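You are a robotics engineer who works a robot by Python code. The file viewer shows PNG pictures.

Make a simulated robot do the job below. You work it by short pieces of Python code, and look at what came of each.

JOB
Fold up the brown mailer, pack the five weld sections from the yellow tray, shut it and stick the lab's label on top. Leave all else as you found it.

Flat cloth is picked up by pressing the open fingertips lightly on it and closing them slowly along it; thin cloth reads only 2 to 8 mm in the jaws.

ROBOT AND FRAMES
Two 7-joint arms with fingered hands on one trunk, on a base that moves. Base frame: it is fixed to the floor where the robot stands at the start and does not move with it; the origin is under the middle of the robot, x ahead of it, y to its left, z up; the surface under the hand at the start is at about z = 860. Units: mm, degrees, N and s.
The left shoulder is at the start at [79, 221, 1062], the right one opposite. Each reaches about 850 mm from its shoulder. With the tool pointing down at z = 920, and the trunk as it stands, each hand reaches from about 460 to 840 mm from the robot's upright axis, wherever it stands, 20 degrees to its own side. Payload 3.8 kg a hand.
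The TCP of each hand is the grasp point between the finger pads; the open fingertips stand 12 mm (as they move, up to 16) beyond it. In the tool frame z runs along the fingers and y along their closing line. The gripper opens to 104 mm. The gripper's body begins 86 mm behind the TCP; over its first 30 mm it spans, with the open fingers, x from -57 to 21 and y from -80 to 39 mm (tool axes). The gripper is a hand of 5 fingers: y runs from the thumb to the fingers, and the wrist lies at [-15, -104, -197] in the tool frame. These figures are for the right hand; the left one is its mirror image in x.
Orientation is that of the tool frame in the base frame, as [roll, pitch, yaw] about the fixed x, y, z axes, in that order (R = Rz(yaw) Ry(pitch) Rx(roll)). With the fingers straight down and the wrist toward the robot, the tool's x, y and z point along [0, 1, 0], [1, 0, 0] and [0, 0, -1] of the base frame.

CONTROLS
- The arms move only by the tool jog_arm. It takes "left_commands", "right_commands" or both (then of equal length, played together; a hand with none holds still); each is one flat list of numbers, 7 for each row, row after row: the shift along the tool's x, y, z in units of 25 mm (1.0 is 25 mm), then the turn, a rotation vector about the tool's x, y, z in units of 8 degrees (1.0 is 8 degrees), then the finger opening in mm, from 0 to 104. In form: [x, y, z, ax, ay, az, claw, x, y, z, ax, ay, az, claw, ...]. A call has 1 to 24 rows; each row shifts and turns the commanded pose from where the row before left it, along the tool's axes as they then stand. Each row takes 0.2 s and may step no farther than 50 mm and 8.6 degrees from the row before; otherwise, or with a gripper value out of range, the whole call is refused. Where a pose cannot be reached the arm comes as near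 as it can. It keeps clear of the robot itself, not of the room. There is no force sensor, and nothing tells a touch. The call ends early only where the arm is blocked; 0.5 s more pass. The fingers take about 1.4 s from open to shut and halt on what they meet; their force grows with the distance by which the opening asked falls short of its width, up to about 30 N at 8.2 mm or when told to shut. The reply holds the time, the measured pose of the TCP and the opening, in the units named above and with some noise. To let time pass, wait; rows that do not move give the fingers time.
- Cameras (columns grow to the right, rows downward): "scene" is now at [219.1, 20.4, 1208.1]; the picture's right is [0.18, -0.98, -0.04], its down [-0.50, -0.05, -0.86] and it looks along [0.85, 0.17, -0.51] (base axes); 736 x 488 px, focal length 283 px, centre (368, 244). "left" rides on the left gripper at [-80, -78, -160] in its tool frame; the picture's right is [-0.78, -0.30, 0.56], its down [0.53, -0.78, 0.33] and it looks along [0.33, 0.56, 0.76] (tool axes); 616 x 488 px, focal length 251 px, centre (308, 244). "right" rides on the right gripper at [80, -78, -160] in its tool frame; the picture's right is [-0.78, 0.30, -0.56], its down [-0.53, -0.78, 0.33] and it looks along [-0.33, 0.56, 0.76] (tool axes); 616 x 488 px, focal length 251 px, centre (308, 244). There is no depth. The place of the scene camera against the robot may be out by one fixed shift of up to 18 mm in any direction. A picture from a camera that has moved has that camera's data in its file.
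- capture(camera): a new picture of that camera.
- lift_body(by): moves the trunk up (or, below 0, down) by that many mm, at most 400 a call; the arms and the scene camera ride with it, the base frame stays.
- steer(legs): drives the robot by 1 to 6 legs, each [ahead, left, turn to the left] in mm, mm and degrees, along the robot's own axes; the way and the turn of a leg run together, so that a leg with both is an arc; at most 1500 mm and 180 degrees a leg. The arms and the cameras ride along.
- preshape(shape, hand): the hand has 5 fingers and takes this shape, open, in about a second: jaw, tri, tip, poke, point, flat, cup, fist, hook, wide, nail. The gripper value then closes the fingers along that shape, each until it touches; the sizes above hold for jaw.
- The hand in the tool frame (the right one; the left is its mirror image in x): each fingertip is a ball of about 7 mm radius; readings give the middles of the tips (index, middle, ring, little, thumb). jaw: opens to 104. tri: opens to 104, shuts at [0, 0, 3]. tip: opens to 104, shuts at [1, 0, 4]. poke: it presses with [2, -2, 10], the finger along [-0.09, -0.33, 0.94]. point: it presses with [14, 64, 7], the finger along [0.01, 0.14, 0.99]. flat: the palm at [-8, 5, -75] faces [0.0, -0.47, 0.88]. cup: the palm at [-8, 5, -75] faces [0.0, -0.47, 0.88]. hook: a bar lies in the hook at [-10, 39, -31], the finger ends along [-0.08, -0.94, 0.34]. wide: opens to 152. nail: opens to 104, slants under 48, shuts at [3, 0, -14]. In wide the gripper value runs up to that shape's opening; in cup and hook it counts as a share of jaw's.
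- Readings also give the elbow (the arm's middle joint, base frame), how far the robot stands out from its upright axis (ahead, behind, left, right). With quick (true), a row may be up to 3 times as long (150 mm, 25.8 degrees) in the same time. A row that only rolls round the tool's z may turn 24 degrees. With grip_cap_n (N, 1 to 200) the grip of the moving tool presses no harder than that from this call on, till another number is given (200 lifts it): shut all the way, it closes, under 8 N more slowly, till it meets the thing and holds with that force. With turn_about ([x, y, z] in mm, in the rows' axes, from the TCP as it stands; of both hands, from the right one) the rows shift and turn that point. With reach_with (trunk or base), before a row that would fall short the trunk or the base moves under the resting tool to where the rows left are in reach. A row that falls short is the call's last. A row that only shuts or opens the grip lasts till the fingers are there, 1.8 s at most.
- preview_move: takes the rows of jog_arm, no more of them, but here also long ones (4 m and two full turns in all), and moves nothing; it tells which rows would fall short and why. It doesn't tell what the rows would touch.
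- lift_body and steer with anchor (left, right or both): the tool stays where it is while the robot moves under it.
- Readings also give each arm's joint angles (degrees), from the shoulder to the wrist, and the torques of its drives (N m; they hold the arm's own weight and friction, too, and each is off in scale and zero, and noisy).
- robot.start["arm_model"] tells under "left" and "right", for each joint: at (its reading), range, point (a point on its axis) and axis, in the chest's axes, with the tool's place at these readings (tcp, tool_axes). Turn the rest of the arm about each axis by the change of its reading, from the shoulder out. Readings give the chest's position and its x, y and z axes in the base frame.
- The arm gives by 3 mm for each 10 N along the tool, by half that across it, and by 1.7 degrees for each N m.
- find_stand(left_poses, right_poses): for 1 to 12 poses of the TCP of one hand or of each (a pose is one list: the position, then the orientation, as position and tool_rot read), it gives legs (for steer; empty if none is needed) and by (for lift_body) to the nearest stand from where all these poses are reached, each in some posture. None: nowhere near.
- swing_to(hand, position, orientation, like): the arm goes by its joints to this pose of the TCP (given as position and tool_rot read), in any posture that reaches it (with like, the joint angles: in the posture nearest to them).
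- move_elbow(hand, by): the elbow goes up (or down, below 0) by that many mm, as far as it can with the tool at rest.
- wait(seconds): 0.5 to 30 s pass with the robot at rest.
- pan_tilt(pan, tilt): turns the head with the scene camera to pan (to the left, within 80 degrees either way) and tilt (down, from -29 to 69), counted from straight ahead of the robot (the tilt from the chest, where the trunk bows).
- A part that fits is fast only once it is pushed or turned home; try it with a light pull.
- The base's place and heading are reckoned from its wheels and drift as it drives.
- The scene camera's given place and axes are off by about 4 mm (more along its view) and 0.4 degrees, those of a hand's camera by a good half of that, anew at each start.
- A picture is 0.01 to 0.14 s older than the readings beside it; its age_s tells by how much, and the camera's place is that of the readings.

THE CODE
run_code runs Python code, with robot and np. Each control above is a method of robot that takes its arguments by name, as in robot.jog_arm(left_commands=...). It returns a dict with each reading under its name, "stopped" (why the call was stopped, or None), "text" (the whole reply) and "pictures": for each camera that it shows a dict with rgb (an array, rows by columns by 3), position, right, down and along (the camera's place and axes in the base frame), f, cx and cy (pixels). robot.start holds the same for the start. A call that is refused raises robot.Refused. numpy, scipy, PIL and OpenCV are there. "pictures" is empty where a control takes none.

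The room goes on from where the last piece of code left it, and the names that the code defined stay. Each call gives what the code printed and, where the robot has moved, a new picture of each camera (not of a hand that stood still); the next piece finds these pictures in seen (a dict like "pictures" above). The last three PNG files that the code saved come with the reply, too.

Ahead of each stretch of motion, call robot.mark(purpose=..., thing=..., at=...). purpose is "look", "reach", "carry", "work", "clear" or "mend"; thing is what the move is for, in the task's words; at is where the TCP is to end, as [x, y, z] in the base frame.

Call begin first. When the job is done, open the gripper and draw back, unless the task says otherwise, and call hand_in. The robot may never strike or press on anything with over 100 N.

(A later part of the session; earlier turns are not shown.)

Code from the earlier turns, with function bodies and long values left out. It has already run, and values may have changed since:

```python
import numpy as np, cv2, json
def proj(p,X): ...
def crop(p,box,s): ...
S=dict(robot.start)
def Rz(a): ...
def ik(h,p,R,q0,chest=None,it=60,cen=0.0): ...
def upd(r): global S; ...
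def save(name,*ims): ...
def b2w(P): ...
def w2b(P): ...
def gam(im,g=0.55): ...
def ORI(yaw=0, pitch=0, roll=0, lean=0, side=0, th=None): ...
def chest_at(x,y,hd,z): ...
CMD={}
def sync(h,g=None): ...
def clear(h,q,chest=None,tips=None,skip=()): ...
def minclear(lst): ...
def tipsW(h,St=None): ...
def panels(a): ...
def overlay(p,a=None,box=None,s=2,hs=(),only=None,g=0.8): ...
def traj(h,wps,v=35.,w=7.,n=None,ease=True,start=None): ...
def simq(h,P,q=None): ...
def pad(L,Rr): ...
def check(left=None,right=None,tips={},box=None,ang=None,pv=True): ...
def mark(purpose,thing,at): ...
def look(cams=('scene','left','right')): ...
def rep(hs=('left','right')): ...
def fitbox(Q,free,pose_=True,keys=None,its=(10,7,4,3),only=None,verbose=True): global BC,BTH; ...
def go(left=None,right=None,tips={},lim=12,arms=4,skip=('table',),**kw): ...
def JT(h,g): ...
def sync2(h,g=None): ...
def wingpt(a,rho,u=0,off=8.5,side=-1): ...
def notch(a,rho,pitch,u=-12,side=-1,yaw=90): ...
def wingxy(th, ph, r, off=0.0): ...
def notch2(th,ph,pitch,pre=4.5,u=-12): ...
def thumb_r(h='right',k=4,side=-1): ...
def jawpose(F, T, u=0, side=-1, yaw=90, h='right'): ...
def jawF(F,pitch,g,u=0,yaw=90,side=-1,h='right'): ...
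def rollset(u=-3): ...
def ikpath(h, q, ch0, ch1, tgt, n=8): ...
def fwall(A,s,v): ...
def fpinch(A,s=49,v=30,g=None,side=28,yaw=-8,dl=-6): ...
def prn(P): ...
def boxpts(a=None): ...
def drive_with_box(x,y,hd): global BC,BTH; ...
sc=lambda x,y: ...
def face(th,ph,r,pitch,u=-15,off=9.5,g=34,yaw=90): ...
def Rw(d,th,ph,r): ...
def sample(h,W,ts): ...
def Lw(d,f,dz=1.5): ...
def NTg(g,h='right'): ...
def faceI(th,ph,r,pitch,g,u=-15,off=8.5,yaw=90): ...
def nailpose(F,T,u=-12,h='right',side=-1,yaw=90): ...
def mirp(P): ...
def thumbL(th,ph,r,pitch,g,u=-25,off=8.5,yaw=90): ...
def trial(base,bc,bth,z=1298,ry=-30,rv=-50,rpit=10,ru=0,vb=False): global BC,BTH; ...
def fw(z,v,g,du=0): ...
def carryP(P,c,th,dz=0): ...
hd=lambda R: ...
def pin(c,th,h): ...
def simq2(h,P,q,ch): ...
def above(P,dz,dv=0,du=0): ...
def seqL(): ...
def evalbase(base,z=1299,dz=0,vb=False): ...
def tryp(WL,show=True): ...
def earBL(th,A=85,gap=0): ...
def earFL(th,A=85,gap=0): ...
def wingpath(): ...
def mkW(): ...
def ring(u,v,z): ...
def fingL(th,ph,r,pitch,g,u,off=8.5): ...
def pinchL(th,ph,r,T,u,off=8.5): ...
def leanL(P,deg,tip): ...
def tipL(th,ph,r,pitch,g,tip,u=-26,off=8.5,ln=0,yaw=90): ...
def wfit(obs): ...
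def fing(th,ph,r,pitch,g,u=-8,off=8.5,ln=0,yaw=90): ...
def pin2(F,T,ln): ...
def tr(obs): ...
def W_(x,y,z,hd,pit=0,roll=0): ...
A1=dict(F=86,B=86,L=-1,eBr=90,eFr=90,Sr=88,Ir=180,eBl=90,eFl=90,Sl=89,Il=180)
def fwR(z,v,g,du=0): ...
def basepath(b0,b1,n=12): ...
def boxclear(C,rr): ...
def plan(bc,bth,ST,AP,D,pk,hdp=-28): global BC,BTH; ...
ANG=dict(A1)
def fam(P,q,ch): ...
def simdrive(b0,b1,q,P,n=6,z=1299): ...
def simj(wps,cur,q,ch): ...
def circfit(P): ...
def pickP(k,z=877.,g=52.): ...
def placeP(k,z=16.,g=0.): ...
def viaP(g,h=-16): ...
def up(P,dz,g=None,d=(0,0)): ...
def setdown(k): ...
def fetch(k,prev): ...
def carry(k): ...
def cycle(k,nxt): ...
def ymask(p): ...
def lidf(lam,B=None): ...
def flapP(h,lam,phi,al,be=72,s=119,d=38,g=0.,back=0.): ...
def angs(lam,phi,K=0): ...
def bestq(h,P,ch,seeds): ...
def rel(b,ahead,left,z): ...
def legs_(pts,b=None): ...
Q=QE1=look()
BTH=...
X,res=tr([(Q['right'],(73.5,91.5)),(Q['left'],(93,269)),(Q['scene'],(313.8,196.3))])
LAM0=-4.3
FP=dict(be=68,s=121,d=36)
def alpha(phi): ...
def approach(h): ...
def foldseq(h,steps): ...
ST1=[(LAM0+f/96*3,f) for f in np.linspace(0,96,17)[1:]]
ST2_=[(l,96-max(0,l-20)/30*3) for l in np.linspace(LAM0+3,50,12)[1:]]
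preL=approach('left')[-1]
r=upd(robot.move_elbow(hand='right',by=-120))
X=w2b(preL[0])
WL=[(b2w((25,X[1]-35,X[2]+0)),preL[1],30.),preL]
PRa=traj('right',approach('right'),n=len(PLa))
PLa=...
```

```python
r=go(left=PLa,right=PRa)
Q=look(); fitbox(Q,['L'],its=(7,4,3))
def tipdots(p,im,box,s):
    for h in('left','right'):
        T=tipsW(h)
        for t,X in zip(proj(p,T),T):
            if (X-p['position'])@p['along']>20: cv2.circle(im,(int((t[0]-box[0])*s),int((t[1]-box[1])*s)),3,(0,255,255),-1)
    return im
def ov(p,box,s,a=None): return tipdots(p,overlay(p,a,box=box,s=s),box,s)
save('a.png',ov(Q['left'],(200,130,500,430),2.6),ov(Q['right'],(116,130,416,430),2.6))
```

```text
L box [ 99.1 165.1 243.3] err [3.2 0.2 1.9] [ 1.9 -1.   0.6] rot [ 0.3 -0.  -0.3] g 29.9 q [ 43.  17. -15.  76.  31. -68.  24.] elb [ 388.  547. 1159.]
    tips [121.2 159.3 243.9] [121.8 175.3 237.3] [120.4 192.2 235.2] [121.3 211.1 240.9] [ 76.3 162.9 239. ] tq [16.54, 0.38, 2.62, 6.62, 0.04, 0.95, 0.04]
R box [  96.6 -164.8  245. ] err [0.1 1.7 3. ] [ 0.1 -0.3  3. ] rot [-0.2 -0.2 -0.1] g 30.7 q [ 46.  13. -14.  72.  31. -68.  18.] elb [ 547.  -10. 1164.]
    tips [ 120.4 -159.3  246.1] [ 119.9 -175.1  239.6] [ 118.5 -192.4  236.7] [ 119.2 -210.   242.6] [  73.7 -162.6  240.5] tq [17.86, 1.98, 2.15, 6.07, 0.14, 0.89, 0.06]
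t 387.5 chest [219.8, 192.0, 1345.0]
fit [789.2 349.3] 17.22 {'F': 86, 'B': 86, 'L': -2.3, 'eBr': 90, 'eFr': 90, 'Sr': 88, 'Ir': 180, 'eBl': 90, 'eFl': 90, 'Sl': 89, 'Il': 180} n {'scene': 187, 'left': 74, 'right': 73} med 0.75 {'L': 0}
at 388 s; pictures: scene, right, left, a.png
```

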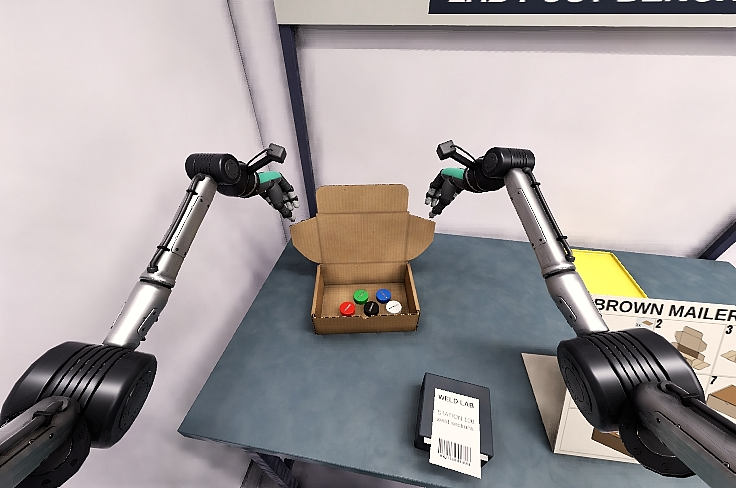

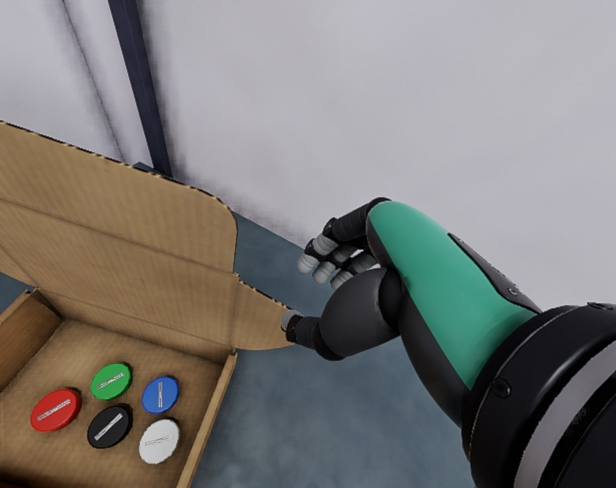

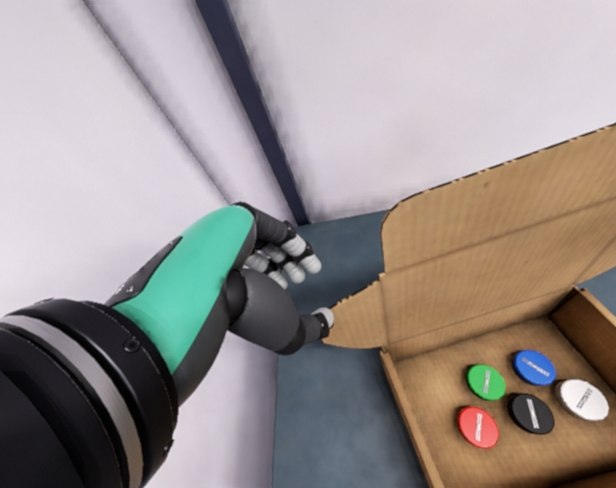

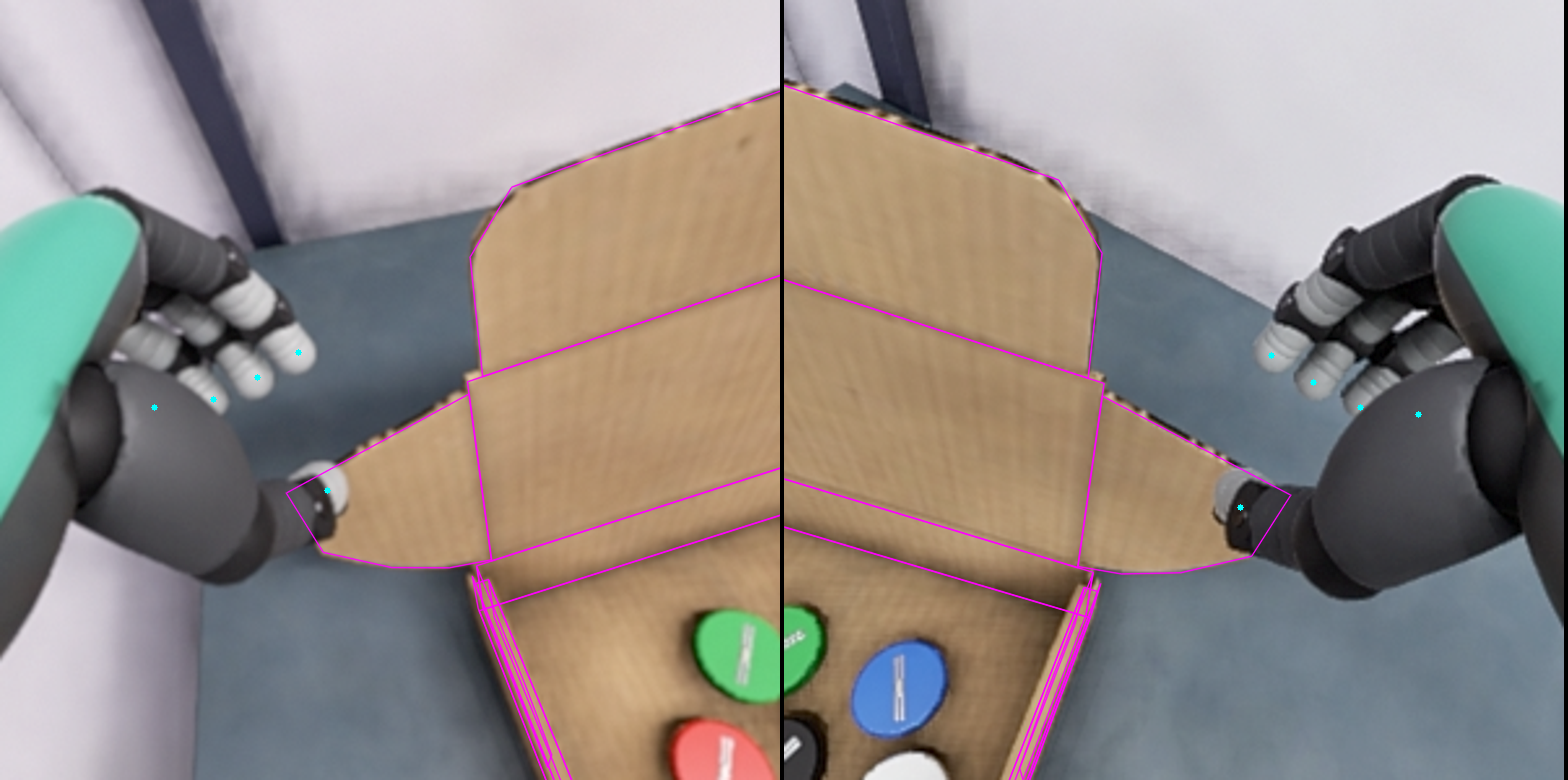

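```python
LAM0=ANG['L']-4; FP=dict(be=68,s=119,d=36)
COR={'left':Rz(BTH)@np.array([-2.,0,0]),'right':np.zeros(3)}
def fl(h,lam,phi,g=0.,back=0.,al=None):
    P=flapP(h,lam,phi,alpha(phi) if al is None else al,g=g,back=back,**FP); return (P[0]+COR[h],P[1],P[2])
PP={h:traj(h,[fl(h,LAM0,0,28.,20),fl(h,LAM0,0,22.,0)],v=16)+[fl(h,LAM0,0,0.)]*3 for h in('left','right')}
S1=dict(S)
mark('reach','brown mailer dust flaps',PP['left'][-1][0])
r=go(left=PP['left'],right=PP['right'],grip_cap_n=28)
Q=look()
save('a.png',ov(Q['left'],(230,190,430,390),3.9),ov(Q['right'],(186,190,386,390),3.9))
```

```text
L box [ 97.  149.7 202.9] err [1.4 0.1 2.1] [ 1.1 -0.3  2.1] rot [ 0.4 -0.3 -0.4] g 0.0 q [ 41.  15. -17.  74.  29. -66.  24.] elb [ 384.  536. 1151.]
    tips [104.  141.6 202.7] [102.8 159.5 196.4] [100.7 175.7 193.4] [ 98.8 193.3 199.3] [ 92.5 148.1 201.5] tq [16.78, 0.71, 2.25, 6.81, 0.17, 0.99, 0.08]
R box [  97.7 -150.   203.3] err [-0.6  0.5  1.8] [ 0.5 -0.9  3.1] rot [-0.2 -0.2  0. ] g 0.5 q [ 45.  12. -16.  67.  31. -64.  18.] elb [ 542.   -7. 1163.]
    tips [ 105.5 -143.   202.6] [ 104.  -159.4  197.3] [ 101.9 -174.6  193. ] [  97.5 -194.8  198.5] [  93.  -147.   199.9] tq [18.56, 2.16, 2.5, 6.73, 0.32, 0.9, 0.17]
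t 391.1 chest [220.0, 192.2, 1345.2]
at 391 s; pictures: scene, right, left, a.png
```

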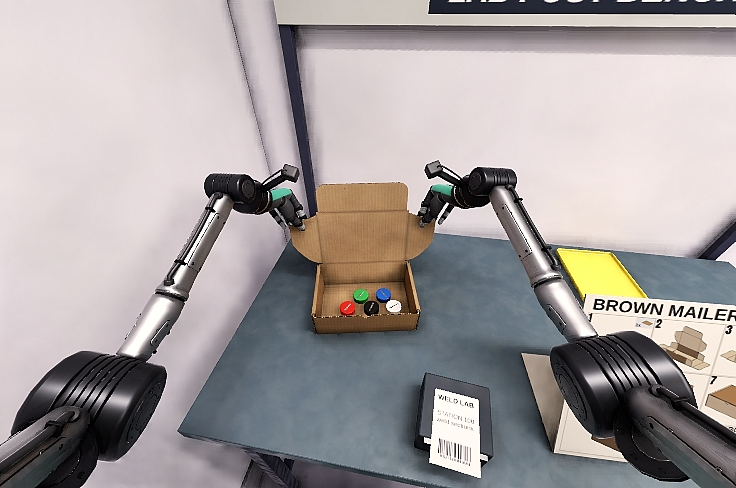

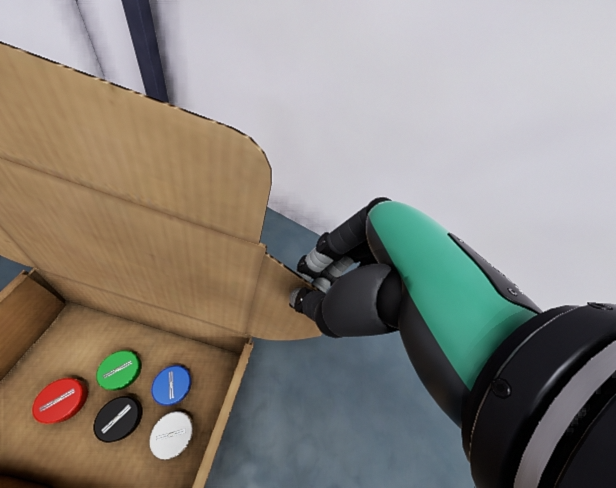

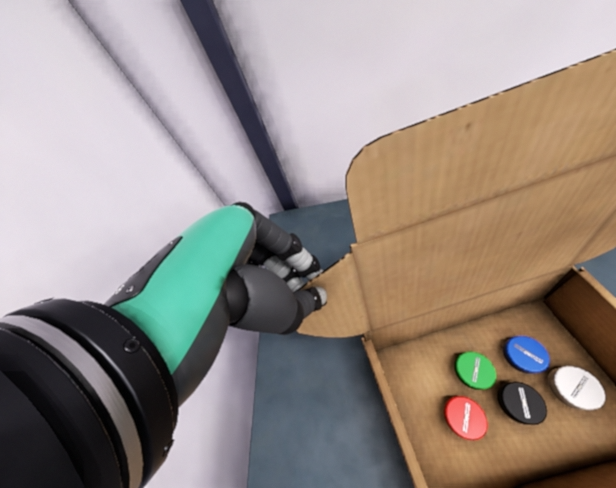

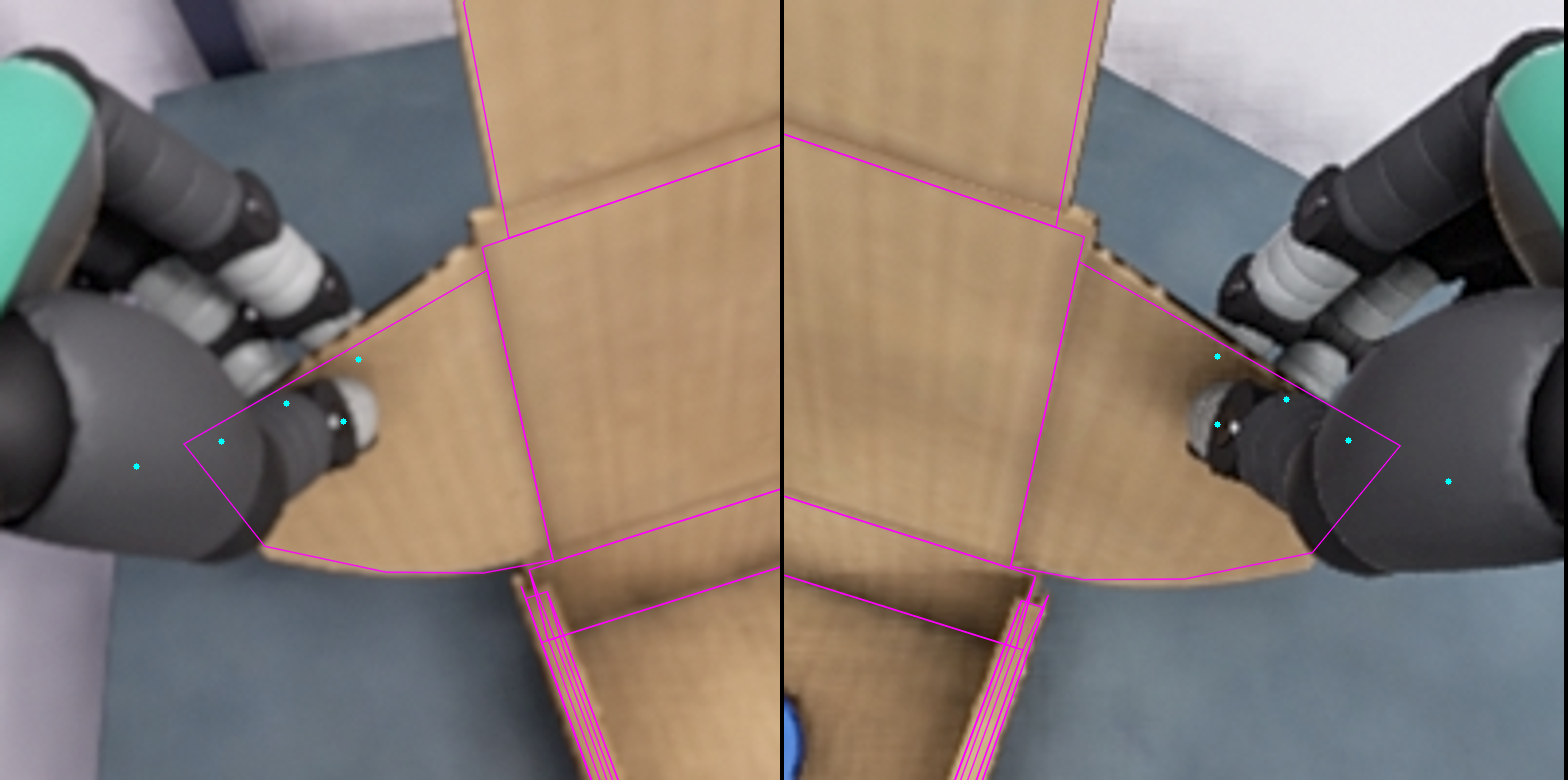

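```python
def both(steps,g=0.): return dict(left=[fl('left',l,f,g) for l,f in steps],right=[fl('right',l,f,g) for l,f in steps])
lamf=lambda f: LAM0+f/96*4
st=[(lamf(f),f) for f in (3,8,14,21,28,35,42,48,52)]
B_=both(st); check(**B_,pv=True)
mark('work','brown mailer dust flaps',fl('left',lamf(96),96)[0])
r=go(**B_)
Q=look(); ANG.update(Dl=50,Dr=50,L=lamf(52)+4); fitbox(Q,['L','Dl','Dr'],its=(9,6,4,3))
save('a.png',ov(Q['left'],(200,100,616,488),1.9),ov(Q['right'],(0,100,416,488),1.9)); save('b.png',ov(Q['scene'],(270,150,470,345),4.5))
```

```text
left 9 rows; ikerr 0.0 margin [104.  26. 127.  62. 138.  24.  97.] q end [ 40.   3. -19.  80.  -7. -91.  75.] elbow [ 401.  477. 1139.]
    {'table': (185, 'f2', 0), 'printer': (307, 'upper', 8), 'label': (316, 'upper', 8), 'card': (465, 'wrist', 8), 'wall': (131, 'upper', 0)}
right 9 rows; ikerr 0.0 margin [107.  25. 127.  67. 136.  27. 101.] q end [ 43.   2. -19.  76.  -5. -88.  71.] elbow [ 525.   44. 1147.]
    {'table': (185, 'f2', 0), 'printer': (156, 'upper', 5), 'label': (158, 'upper', 7), 'card': (73, 'fore', 0), 'wall': (444, 'cam', 8)}
    arms apart (106, 'cam', 'cam', 8)
    preview: every row is in reach | left fingertips at the last pose, as now bent (base frame): [[820.0, 501.0, 1063.0], [802.0, 507.0, 1058.0], [787.0, 512.0, 1056.0], [771.0, 518.0, 1063.0], [809.0, 493.0, 1065.0]] | right fingertips at the last pose, as now bent (base frame): [[901.0, 243.0, 1064.0], [890.0, 229.0, 1060.0], [880.0, 216.0, 1057.0], [869.0, 201.0, 1064.0], [887.0, 244.0, 1065.0]]
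L box [ 63.1 135.9 205.9] err [0.4 1.1 2.9] [ 0.5 -0.9  2.2] rot [ 0.5 -0.2  0. ] g 0.0 q [ 45.  12. -31.  80.   5. -92.  84.] elb [ 398.  521. 1155.]
    tips [ 72.1 135.  203.2] [ 58.8 146.1 198.8] [ 46.4 155.1 196.6] [ 32.1 166.7 203.6] [ 60.7 130.6 203.6] tq [16.73, -1.22, 3.21, 5.31, -0.48, 0.37, 0.16]
R box [  64.9 -136.1  205.1] err [ 1.2 -0.   1.4] [-0.7 -0.7  2.2] rot [-0.5 -0.2 -0.2] g 0.5 q [ 48.  12. -34.  76.   8. -88.  82.] elb [ 547.    6. 1166.]
    tips [  74.8 -135.4  202.5] [  61.4 -146.5  198.4] [  48.1 -156.   195.7] [  31.7 -166.3  202.2] [  62.2 -129.5  203.4] tq [17.74, 0.38, 4.04, 5.53, -0.42, 0.41, 0.22]
t 393.3 chest [220.1, 192.1, 1344.8]
fit [782.4 347.1] 17.33 {'F': 86, 'B': 86, 'L': -2.0, 'eBr': 90, 'eFr': 90, 'Sr': 88, 'Ir': 180, 'eBl': 90, 'eFl': 90, 'Sl': 89, 'Il': 180, 'Dl': 52.3, 'Dr': 51.8} n {'scene': 165, 'left': 40, 'right': 43} med 0.71 {'L': 0, 'Dl': 28, 'Dr': 23}
at 393 s; pictures: scene, right, left, a.png, b.png
```

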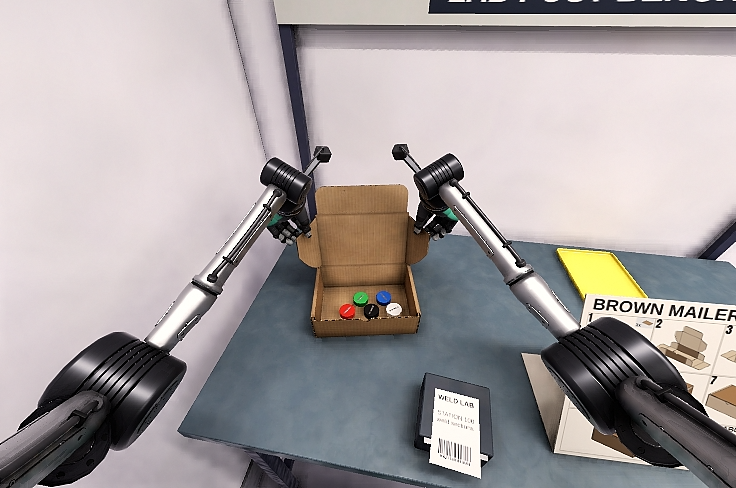

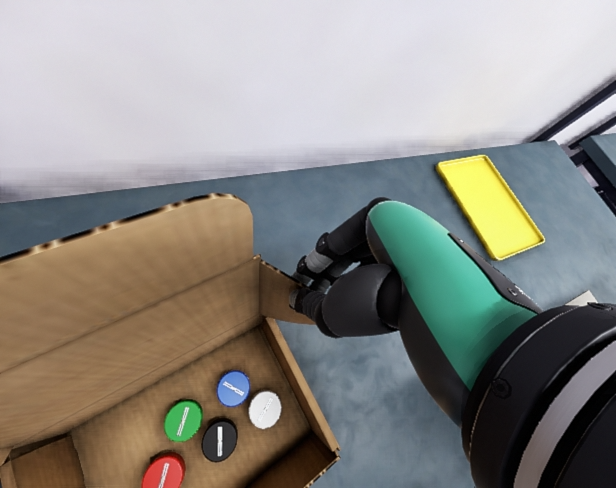

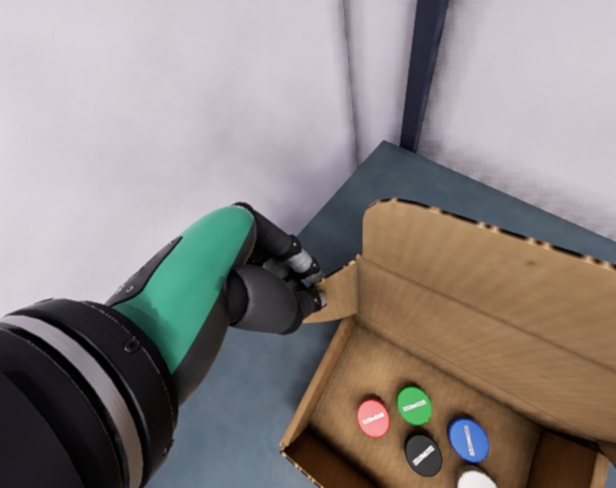

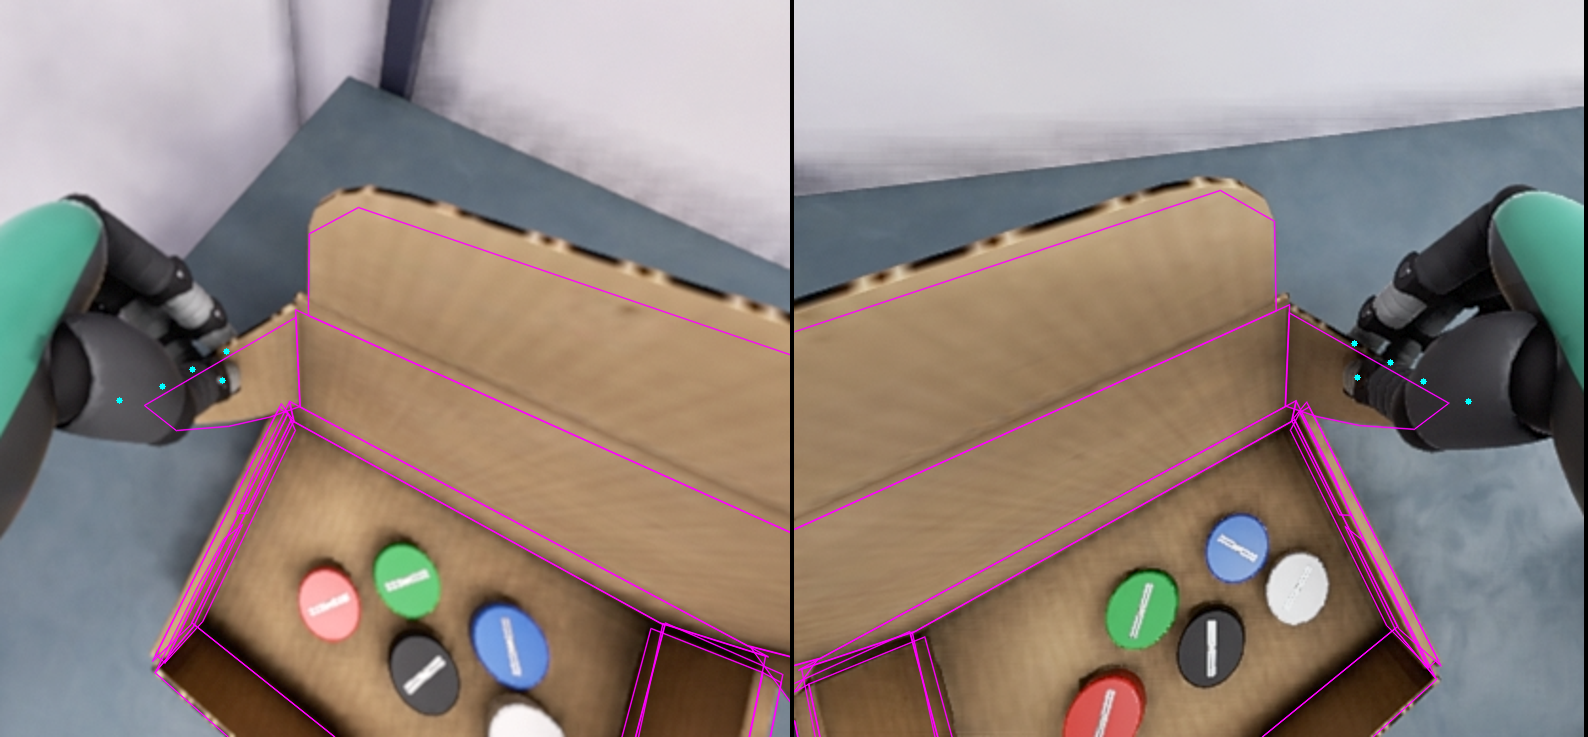

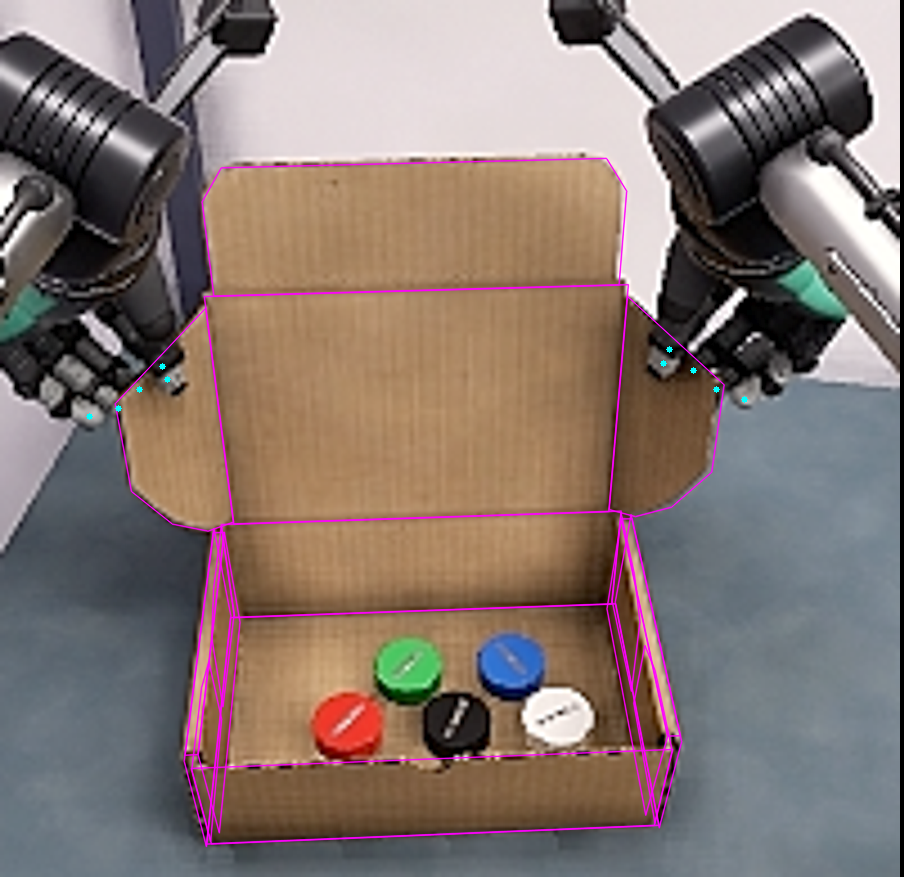

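```python
for h in('left','right'): print((fl(h,-6.5,52)[0]-CMD[h][0])@Rz(BTH))
COR={h:COR[h]+Rz(BTH)@np.array([2.5,0,0]) for h in COR}
st=[(-6.5+(f-52)/44*1.5,f) for f in (56,62,69,76,83,89,94,97)]
B_=both(st); check(**B_,pv=True)
r=go(**B_)
Q=look(); ANG.update(Dl=95,Dr=95); fitbox(Q,['L','Dl','Dr'],its=(9,6,4,3))
save('a.png',ov(Q['left'],(200,150,616,488),1.9),ov(Q['right'],(0,150,416,488),1.9)); save('b.png',ov(Q['scene'],(270,150,470,345),4.5))
```

```text
[-2.3  0.   0.7]
[-1.8  0.   0.7]
left 8 rows; ikerr 0.0 margin [112.  21. 117.  64. 158.   8.  52.] q end [  50.   -2.  -26.   66.   -6. -107.  120.] elbow [ 439.  457. 1177.]
    {'table': (189, 'f2', 3), 'printer': (306, 'upper', 7), 'label': (317, 'upper', 7), 'card': (420, 'wrist', 7), 'wall': (154, 'upper', 0)}
right 8 rows; ikerr 0.0 margin [116.  21. 114.  60. 156.  11.  54.] q end [  53.   -2.  -29.   62.   -2. -104.  118.] elbow [ 548.   74. 1188.]
    {'table': (188, 'f2', 7), 'printer': (187, 'upper', 1), 'label': (189, 'upper', 3), 'card': (110, 'upper', 0), 'wall': (426, 'wrist', 7)}
    arms apart (39, 'wrist', 'wrist', 7)
    preview: every row is in reach | left fingertips at the last pose, as now bent (base frame): [[812.0, 476.0, 1063.0], [796.0, 470.0, 1059.0], [782.0, 464.0, 1057.0], [765.0, 459.0, 1064.0], [810.0, 464.0, 1066.0]] | right fingertips at the last pose, as now bent (base frame): [[882.0, 259.0, 1064.0], [865.0, 255.0, 1060.0], [849.0, 252.0, 1058.0], [831.0, 247.0, 1065.0], [873.0, 269.0, 1067.0]]
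L box [ 59.8 110.  206.8] err [0.9 0.3 3. ] [0.6 1.5 2.3] rot [ 0.5  0.1 -0.2] g 0.0 q [  60.   10.  -49.   66.   21. -106.  134.] elb [ 447.  512. 1212.]
    tips [ 66.4 114.2 204.1] [ 52.1 113.7 199.4] [ 34.4 112.2 197.4] [ 16.1 112.9 204.5] [ 62.6 102.5 205.9] tq [17.06, -3.21, 4.16, 4.57, 0.01, 0.33, 0.03]
R box [  60.3 -108.9  206.9] err [-0.9 -0.3  2.6] [-0.5  0.8  2.9] rot [-0.3  0.1 -0.1] g 0.5 q [  54.    0.  -32.   62.    1. -104.  120.] elb [ 551.   70. 1191.]
    tips [  66.7 -113.2  203.4] [  50.8 -113.2  199.4] [  35.1 -109.8  197.1] [  15.4 -109.6  204.4] [  61.4 -101.8  205.8] tq [18.02, -1.74, 2.01, 6.64, 0.08, 0.26, 0.17]
t 395.4 chest [219.6, 193.6, 1346.0]
fit [782.  346.2] 17.15 {'F': 86, 'B': 86, 'L': -1.8, 'eBr': 90, 'eFr': 90, 'Sr': 88, 'Ir': 180, 'eBl': 90, 'eFl': 90, 'Sl': 89, 'Il': 180, 'Dl': 95.5, 'Dr': 99.0} n {'scene': 115, 'left': 29, 'right': 34} med 0.75 {'L': 0, 'Dl': 15, 'Dr': 12}
at 395 s; pictures: scene, right, left, a.png, b.png
```

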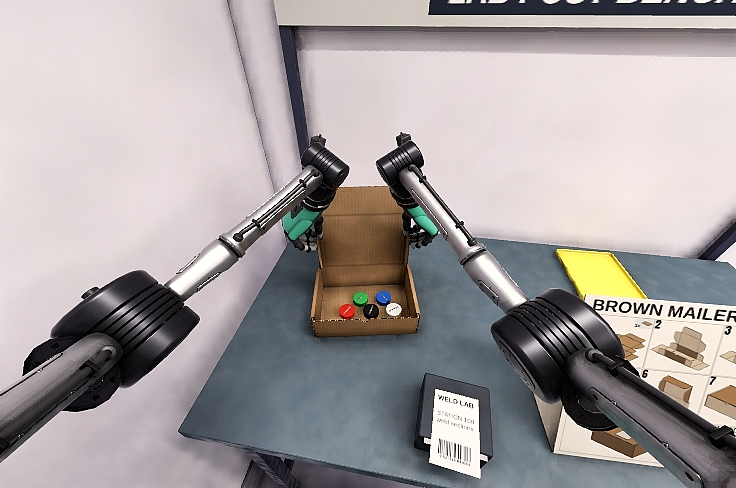

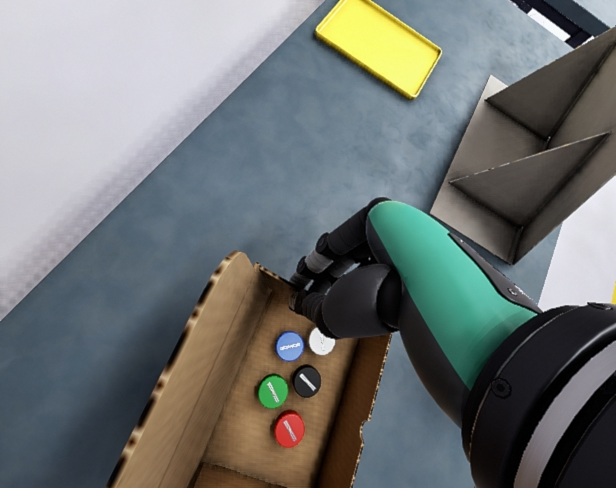

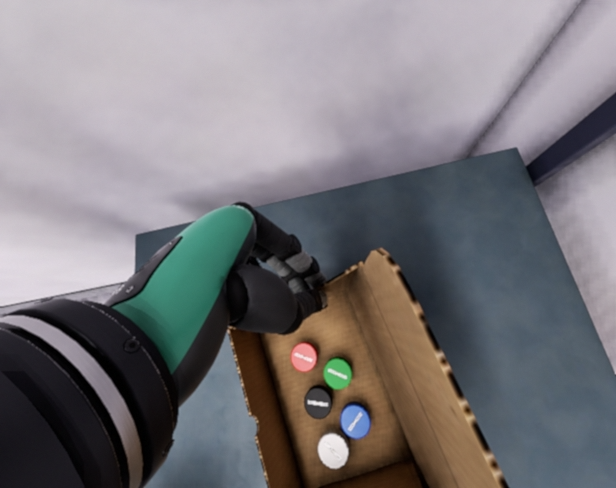

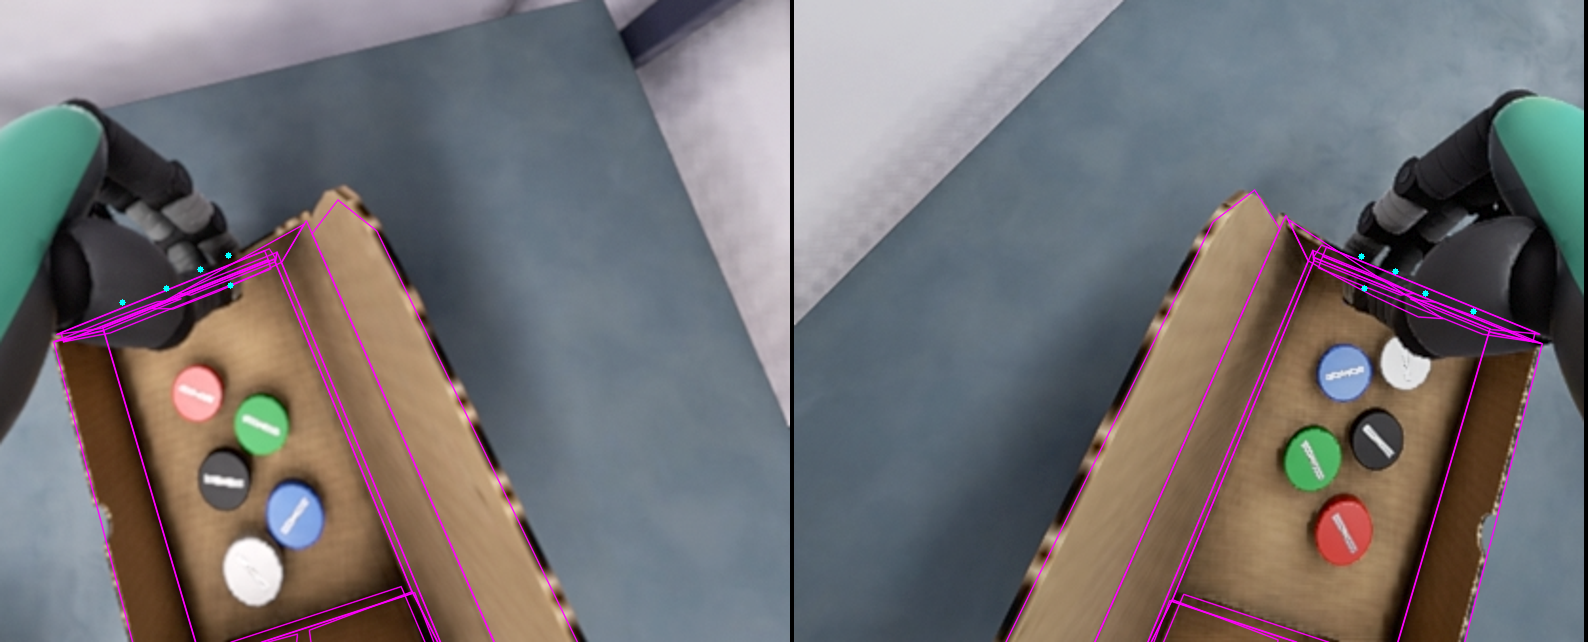

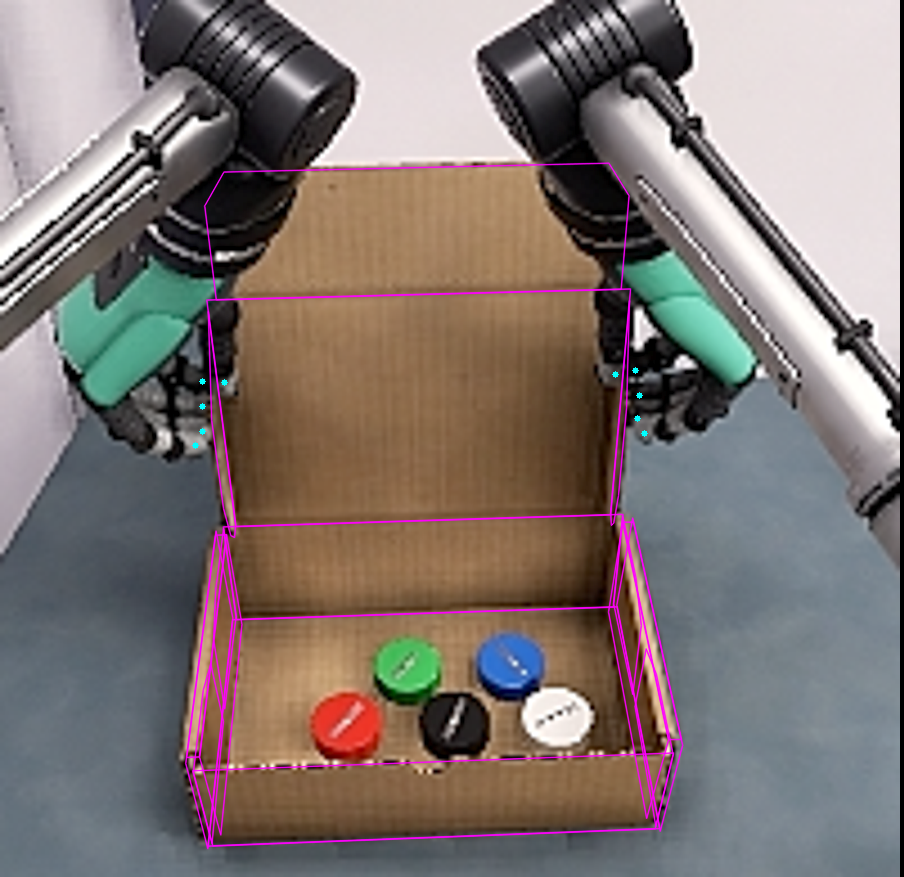

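```python
for h in('left','right'):
    d=CMD[h][0]-fl(h,-5,97)[0]; COR[h]=COR[h]+d; print((COR[h]@Rz(BTH)).round(1))
st=[(l,97) for l in (-3,2,8,14,20,25,28)]
B_=both(st); B2=both([(l,97-(l-28)/22*3) for l in (31,36,41,46,50)])
check(left=B_['left']+B2['left'],right=B_['right']+B2['right'],pv=True)
mark('work','brown mailer lid',fl('left',50,94)[0])
r=go(**B_)
Q=look(); ANG.update(L=32); fitbox(Q,['L','Dl','Dr'],its=(9,6,4,3))
save('a.png',ov(Q['left'],(200,150,616,488),1.9),ov(Q['right'],(0,150,416,488),1.9)); save('b.png',gam(crop(Q['scene'],(270,170,470,355),4.5),.8),ov(Q['scene'],(270,170,470,355),4.5))
```

```text
[ 0.7  0.9 -0. ]
[ 3.3  0.9 -0. ]
left 12 rows; ikerr 0.0 margin [ 77.  35.  83.  40. 114.  10.   1.] q end [ 11.  20. -49.  98. -50. -73. 171.] elbow [ 249.  512. 1073.]
    {'table': (86, 'f3', 11), 'printer': (140, 'wrist', 11), 'label': (153, 'wrist', 11), 'card': (361, 'wrist', 11), 'wall': (85, 'upper', 8)}
right 12 rows; ikerr 0.0 margin [ 79.  24.  98.  41. 117.  11.   2.] q end [ 13.  22. -49.  98. -47. -68. 170.] elbow [ 413.  -76. 1078.]
    {'table': (85, 'f3', 11), 'printer': (52, 'palm', 11), 'label': (70, 'cuff', 11), 'card': (127, 'upper', 2), 'wall': (428, 'wrist', 0)}
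    arms apart (39, 'wrist', 'wrist', 6)
    preview: every row is in reach | left fingertips at the last pose, as now bent (base frame): [[724.0, 451.0, 996.0], [720.0, 449.0, 980.0], [712.0, 446.0, 965.0], [696.0, 443.0, 954.0], [723.0, 438.0, 993.0]] | right fingertips at the last pose, as now bent (base frame): [[794.0, 231.0, 996.0], [789.0, 229.0, 980.0], [781.0, 228.0, 966.0], [765.0, 223.0, 954.0], [785.0, 241.0, 993.0]]
L box [ -4.  112.5 172.9] err [0.7 1.  2.8] [0.3 4.  3.7] rot [ 0.5 -0.1  0. ] g 0.0 q [ 35.  26. -57. 103.  -8. -94. 159.] elb [ 339.  560. 1127.]
    tips [  3.  116.7 174.4] [ -6.3 116.2 162.6] [-21.  114.7 152.4] [-39.  114.1 146.9] [ -1.1 105.  173.8] tq [11.36, -0.92, 3.84, 4.65, -0.48, 0.6, 0.16]
R box [  -2.7 -106.6  173.3] err [-0.9  0.5  3.1] [-0.9  2.6  4.1] rot [-0.4 -0.2 -0.4] g 0.5 q [ 24.  16. -42. 101. -19. -87. 143.] elb [ 465.  -34. 1090.]
    tips [   4.5 -111.   173.9] [  -6.5 -111.   161.9] [ -18.4 -107.6  151.3] [ -38.9 -107.3  146.5] [ -1.2 -99.5 173. ] tq [11.72, -1.03, 2.43, 6.06, -0.52, 0.71, 0.25]
t 397.2 chest [218.4, 194.6, 1345.2]
fit [784.1 346.3] 17.42 {'F': 86, 'B': 86, 'L': 30.5, 'eBr': 90, 'eFr': 90, 'Sr': 88, 'Ir': 180, 'eBl': 90, 'eFl': 90, 'Sl': 89, 'Il': 180, 'Dl': 83.5, 'Dr': 98.4} n {'scene': 39, 'left': 19, 'right': 24} med 0.44 {'L': 0, 'Dl': 2, 'Dr': 3}
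at 397 s; pictures: scene, right, left, a.png, b.png
```

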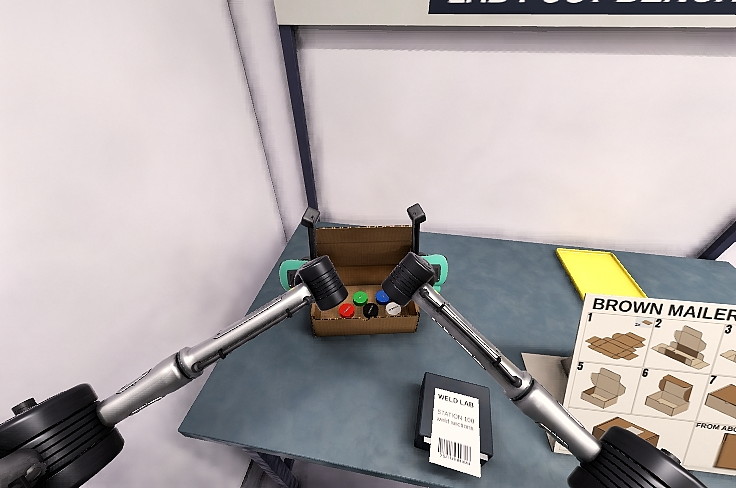

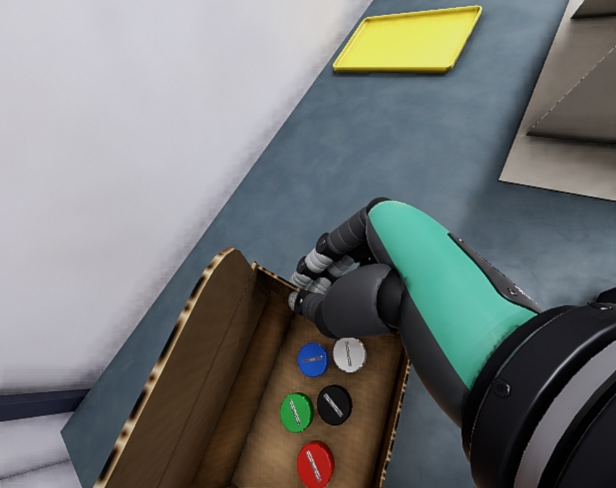

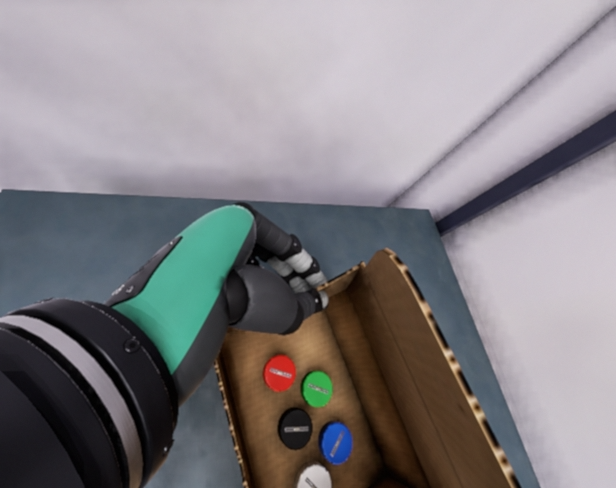

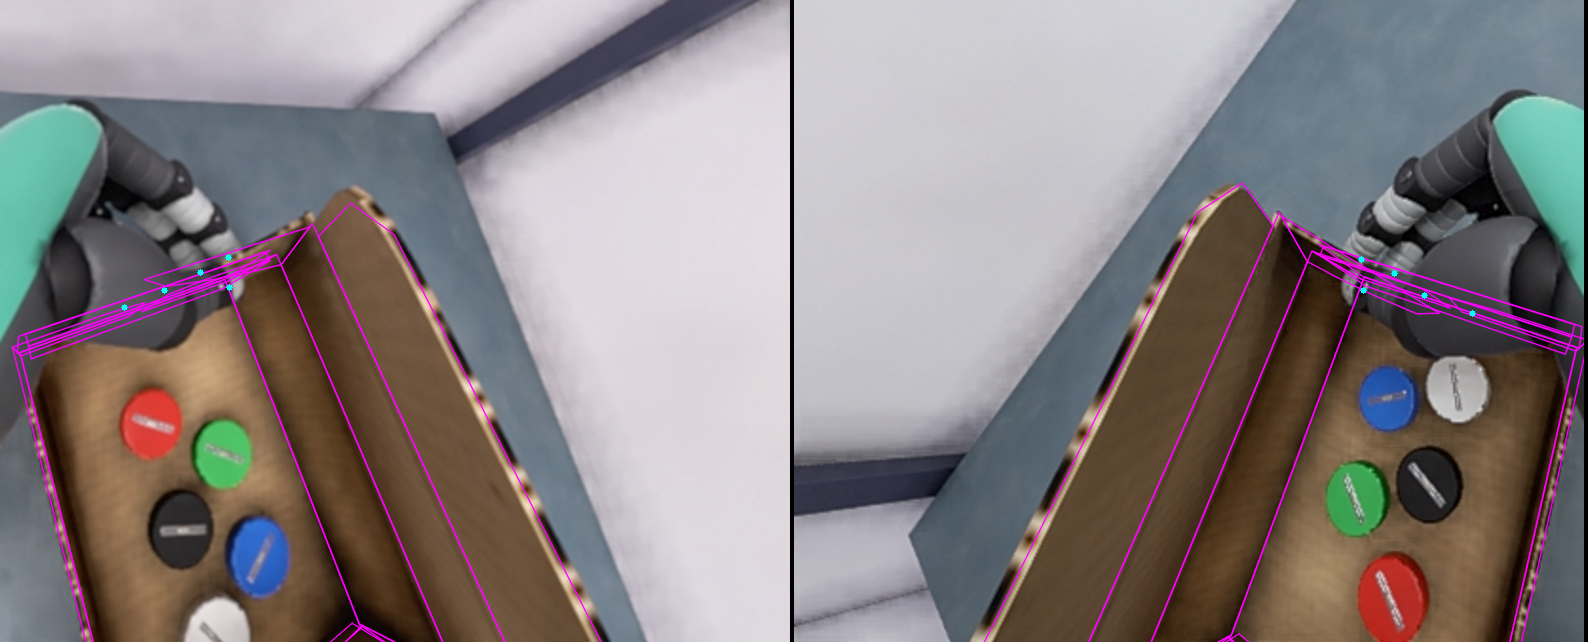

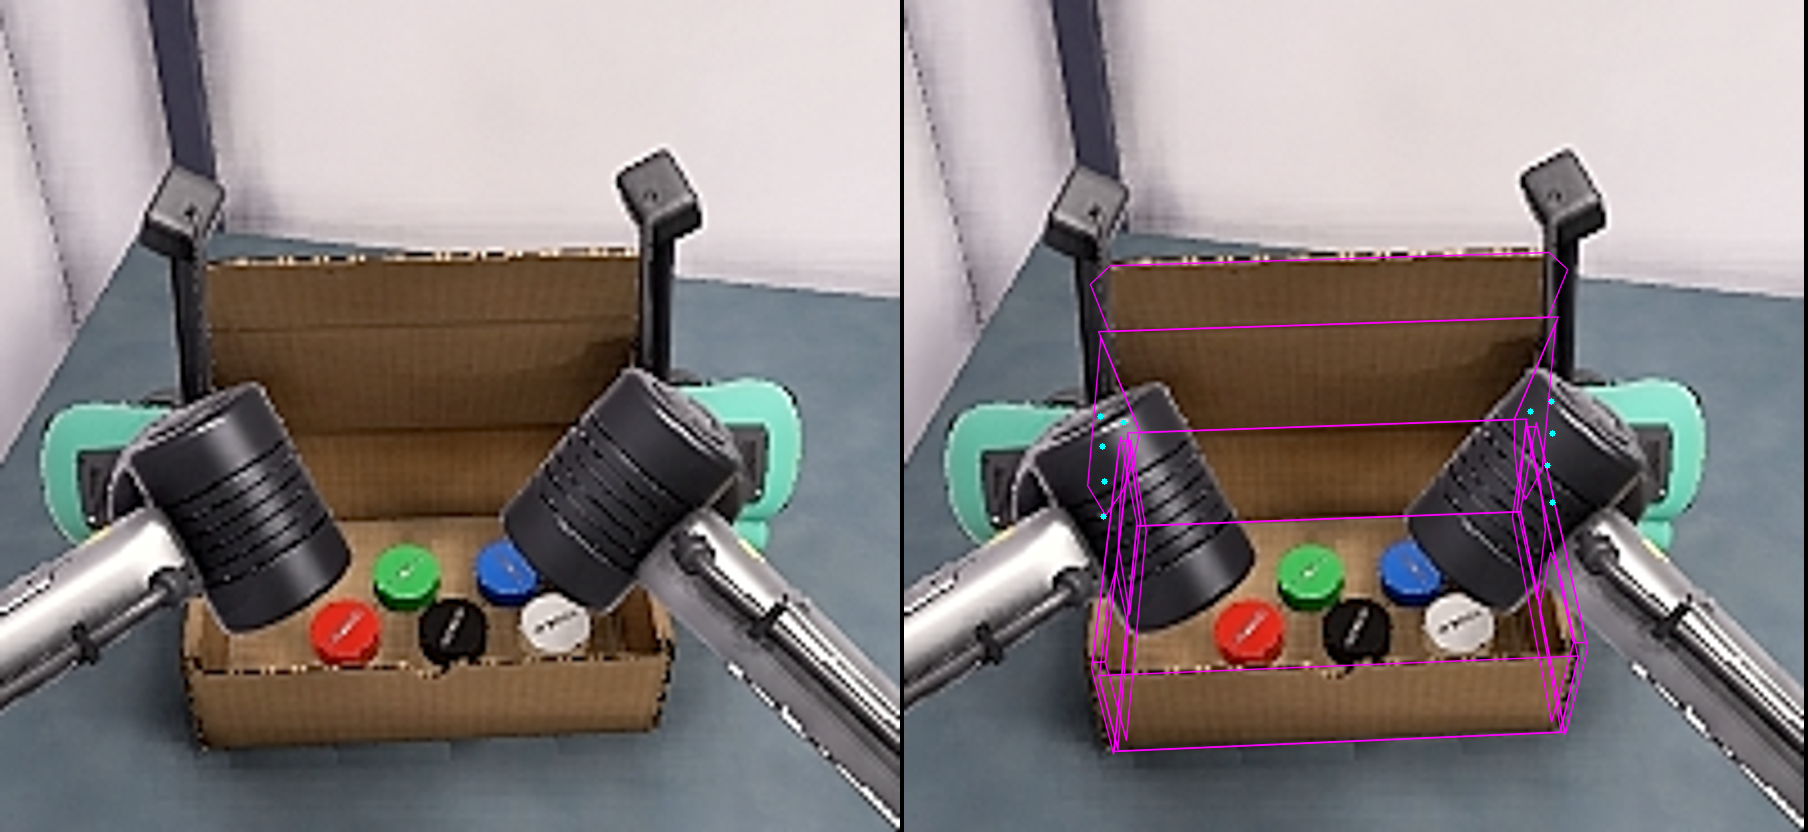

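```python
BC=np.array([782.,346.2]); BTH=17.15; ANG.update(Dl=97,Dr=97)
B2=both([(l,97-(l-28)/22*2) for l in (31,36,41,46,50)])
B2={h:P+[P[-1]]*4 for h,P in B2.items()}
check(**B2,pv=True)
r=go(**B2)
Q=look(); ANG.update(L=53)
save('a.png',ov(Q['left'],(200,150,616,488),1.9),ov(Q['right'],(0,150,416,488),1.9)); save('b.png',gam(crop(Q['scene'],(270,190,470,375),4.5),.8),ov(Q['scene'],(270,190,470,375),4.5))
```

```text
left 9 rows; ikerr 0.0 margin [ 77.  42.  85.  41. 114.  23.   1.] q end [ 11.  19. -48.  98. -50. -73. 171.] elbow [ 248.  509. 1070.]
    {'table': (86, 'f3', 4), 'printer': (139, 'wrist', 4), 'label': (153, 'wrist', 4), 'card': (360, 'wrist', 4), 'wall': (93, 'upper', 1)}
right 9 rows; ikerr 0.0 margin [ 79.  41.  98.  41. 117.  32.   1.] q end [ 13.  22. -49.  98. -47. -69. 171.] elbow [ 413.  -75. 1077.]
    {'table': (85, 'f3', 4), 'printer': (52, 'palm', 4), 'label': (70, 'cuff', 4), 'card': (146, 'fore', 0), 'wall': (464, 'wrist', 0)}
    arms apart (40, 'wrist', 'wrist', 0)
    preview: every row is in reach | left fingertips at the last pose, as now bent (base frame): [[724.0, 450.0, 996.0], [721.0, 449.0, 980.0], [711.0, 445.0, 965.0], [697.0, 440.0, 955.0], [723.0, 438.0, 993.0]] | right fingertips at the last pose, as now bent (base frame): [[794.0, 232.0, 996.0], [788.0, 230.0, 980.0], [780.0, 229.0, 966.0], [765.0, 224.0, 954.0], [785.0, 241.0, 993.0]]
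L box [-31.2 113.5 130.9] err [1.  1.  0.5] [0.2 3.4 2.8] rot [ 0.3 -0.1  0.4] g 0.0 q [ 13.  22. -51.  99. -48. -75. 172.] elb [ 254.  519. 1079.]
    tips [-25.2 117.5 135. ] [-29.5 117.4 120.6] [-39.9 116.4 104.7] [-53.9 116.4  93.7] [-29.  105.9 132.6] tq [9.24, -1.53, 2.07, 6.22, -0.63, 0.48, 0.08]
R box [ -30.3 -108.   133.9] err [-1.8  0.5  4.2] [-0.5  2.3  5.1] rot [-0.1  0.2 -0.6] g 0.5 q [ 10.  19. -45.  99. -49. -67. 167.] elb [ 401.  -68. 1070.]
    tips [ -23.8 -112.2  137.2] [ -29.6 -112.7  122. ] [ -36.9 -109.8  107.7] [ -54.1 -110.2   95.8] [ -28.9 -100.9  134. ] tq [9.12, 0.18, 1.82, 5.98, -0.67, 0.41, 0.14]
t 399.0 chest [218.5, 194.6, 1345.4]
at 399 s; pictures: scene, right, left, a.png, b.png
```

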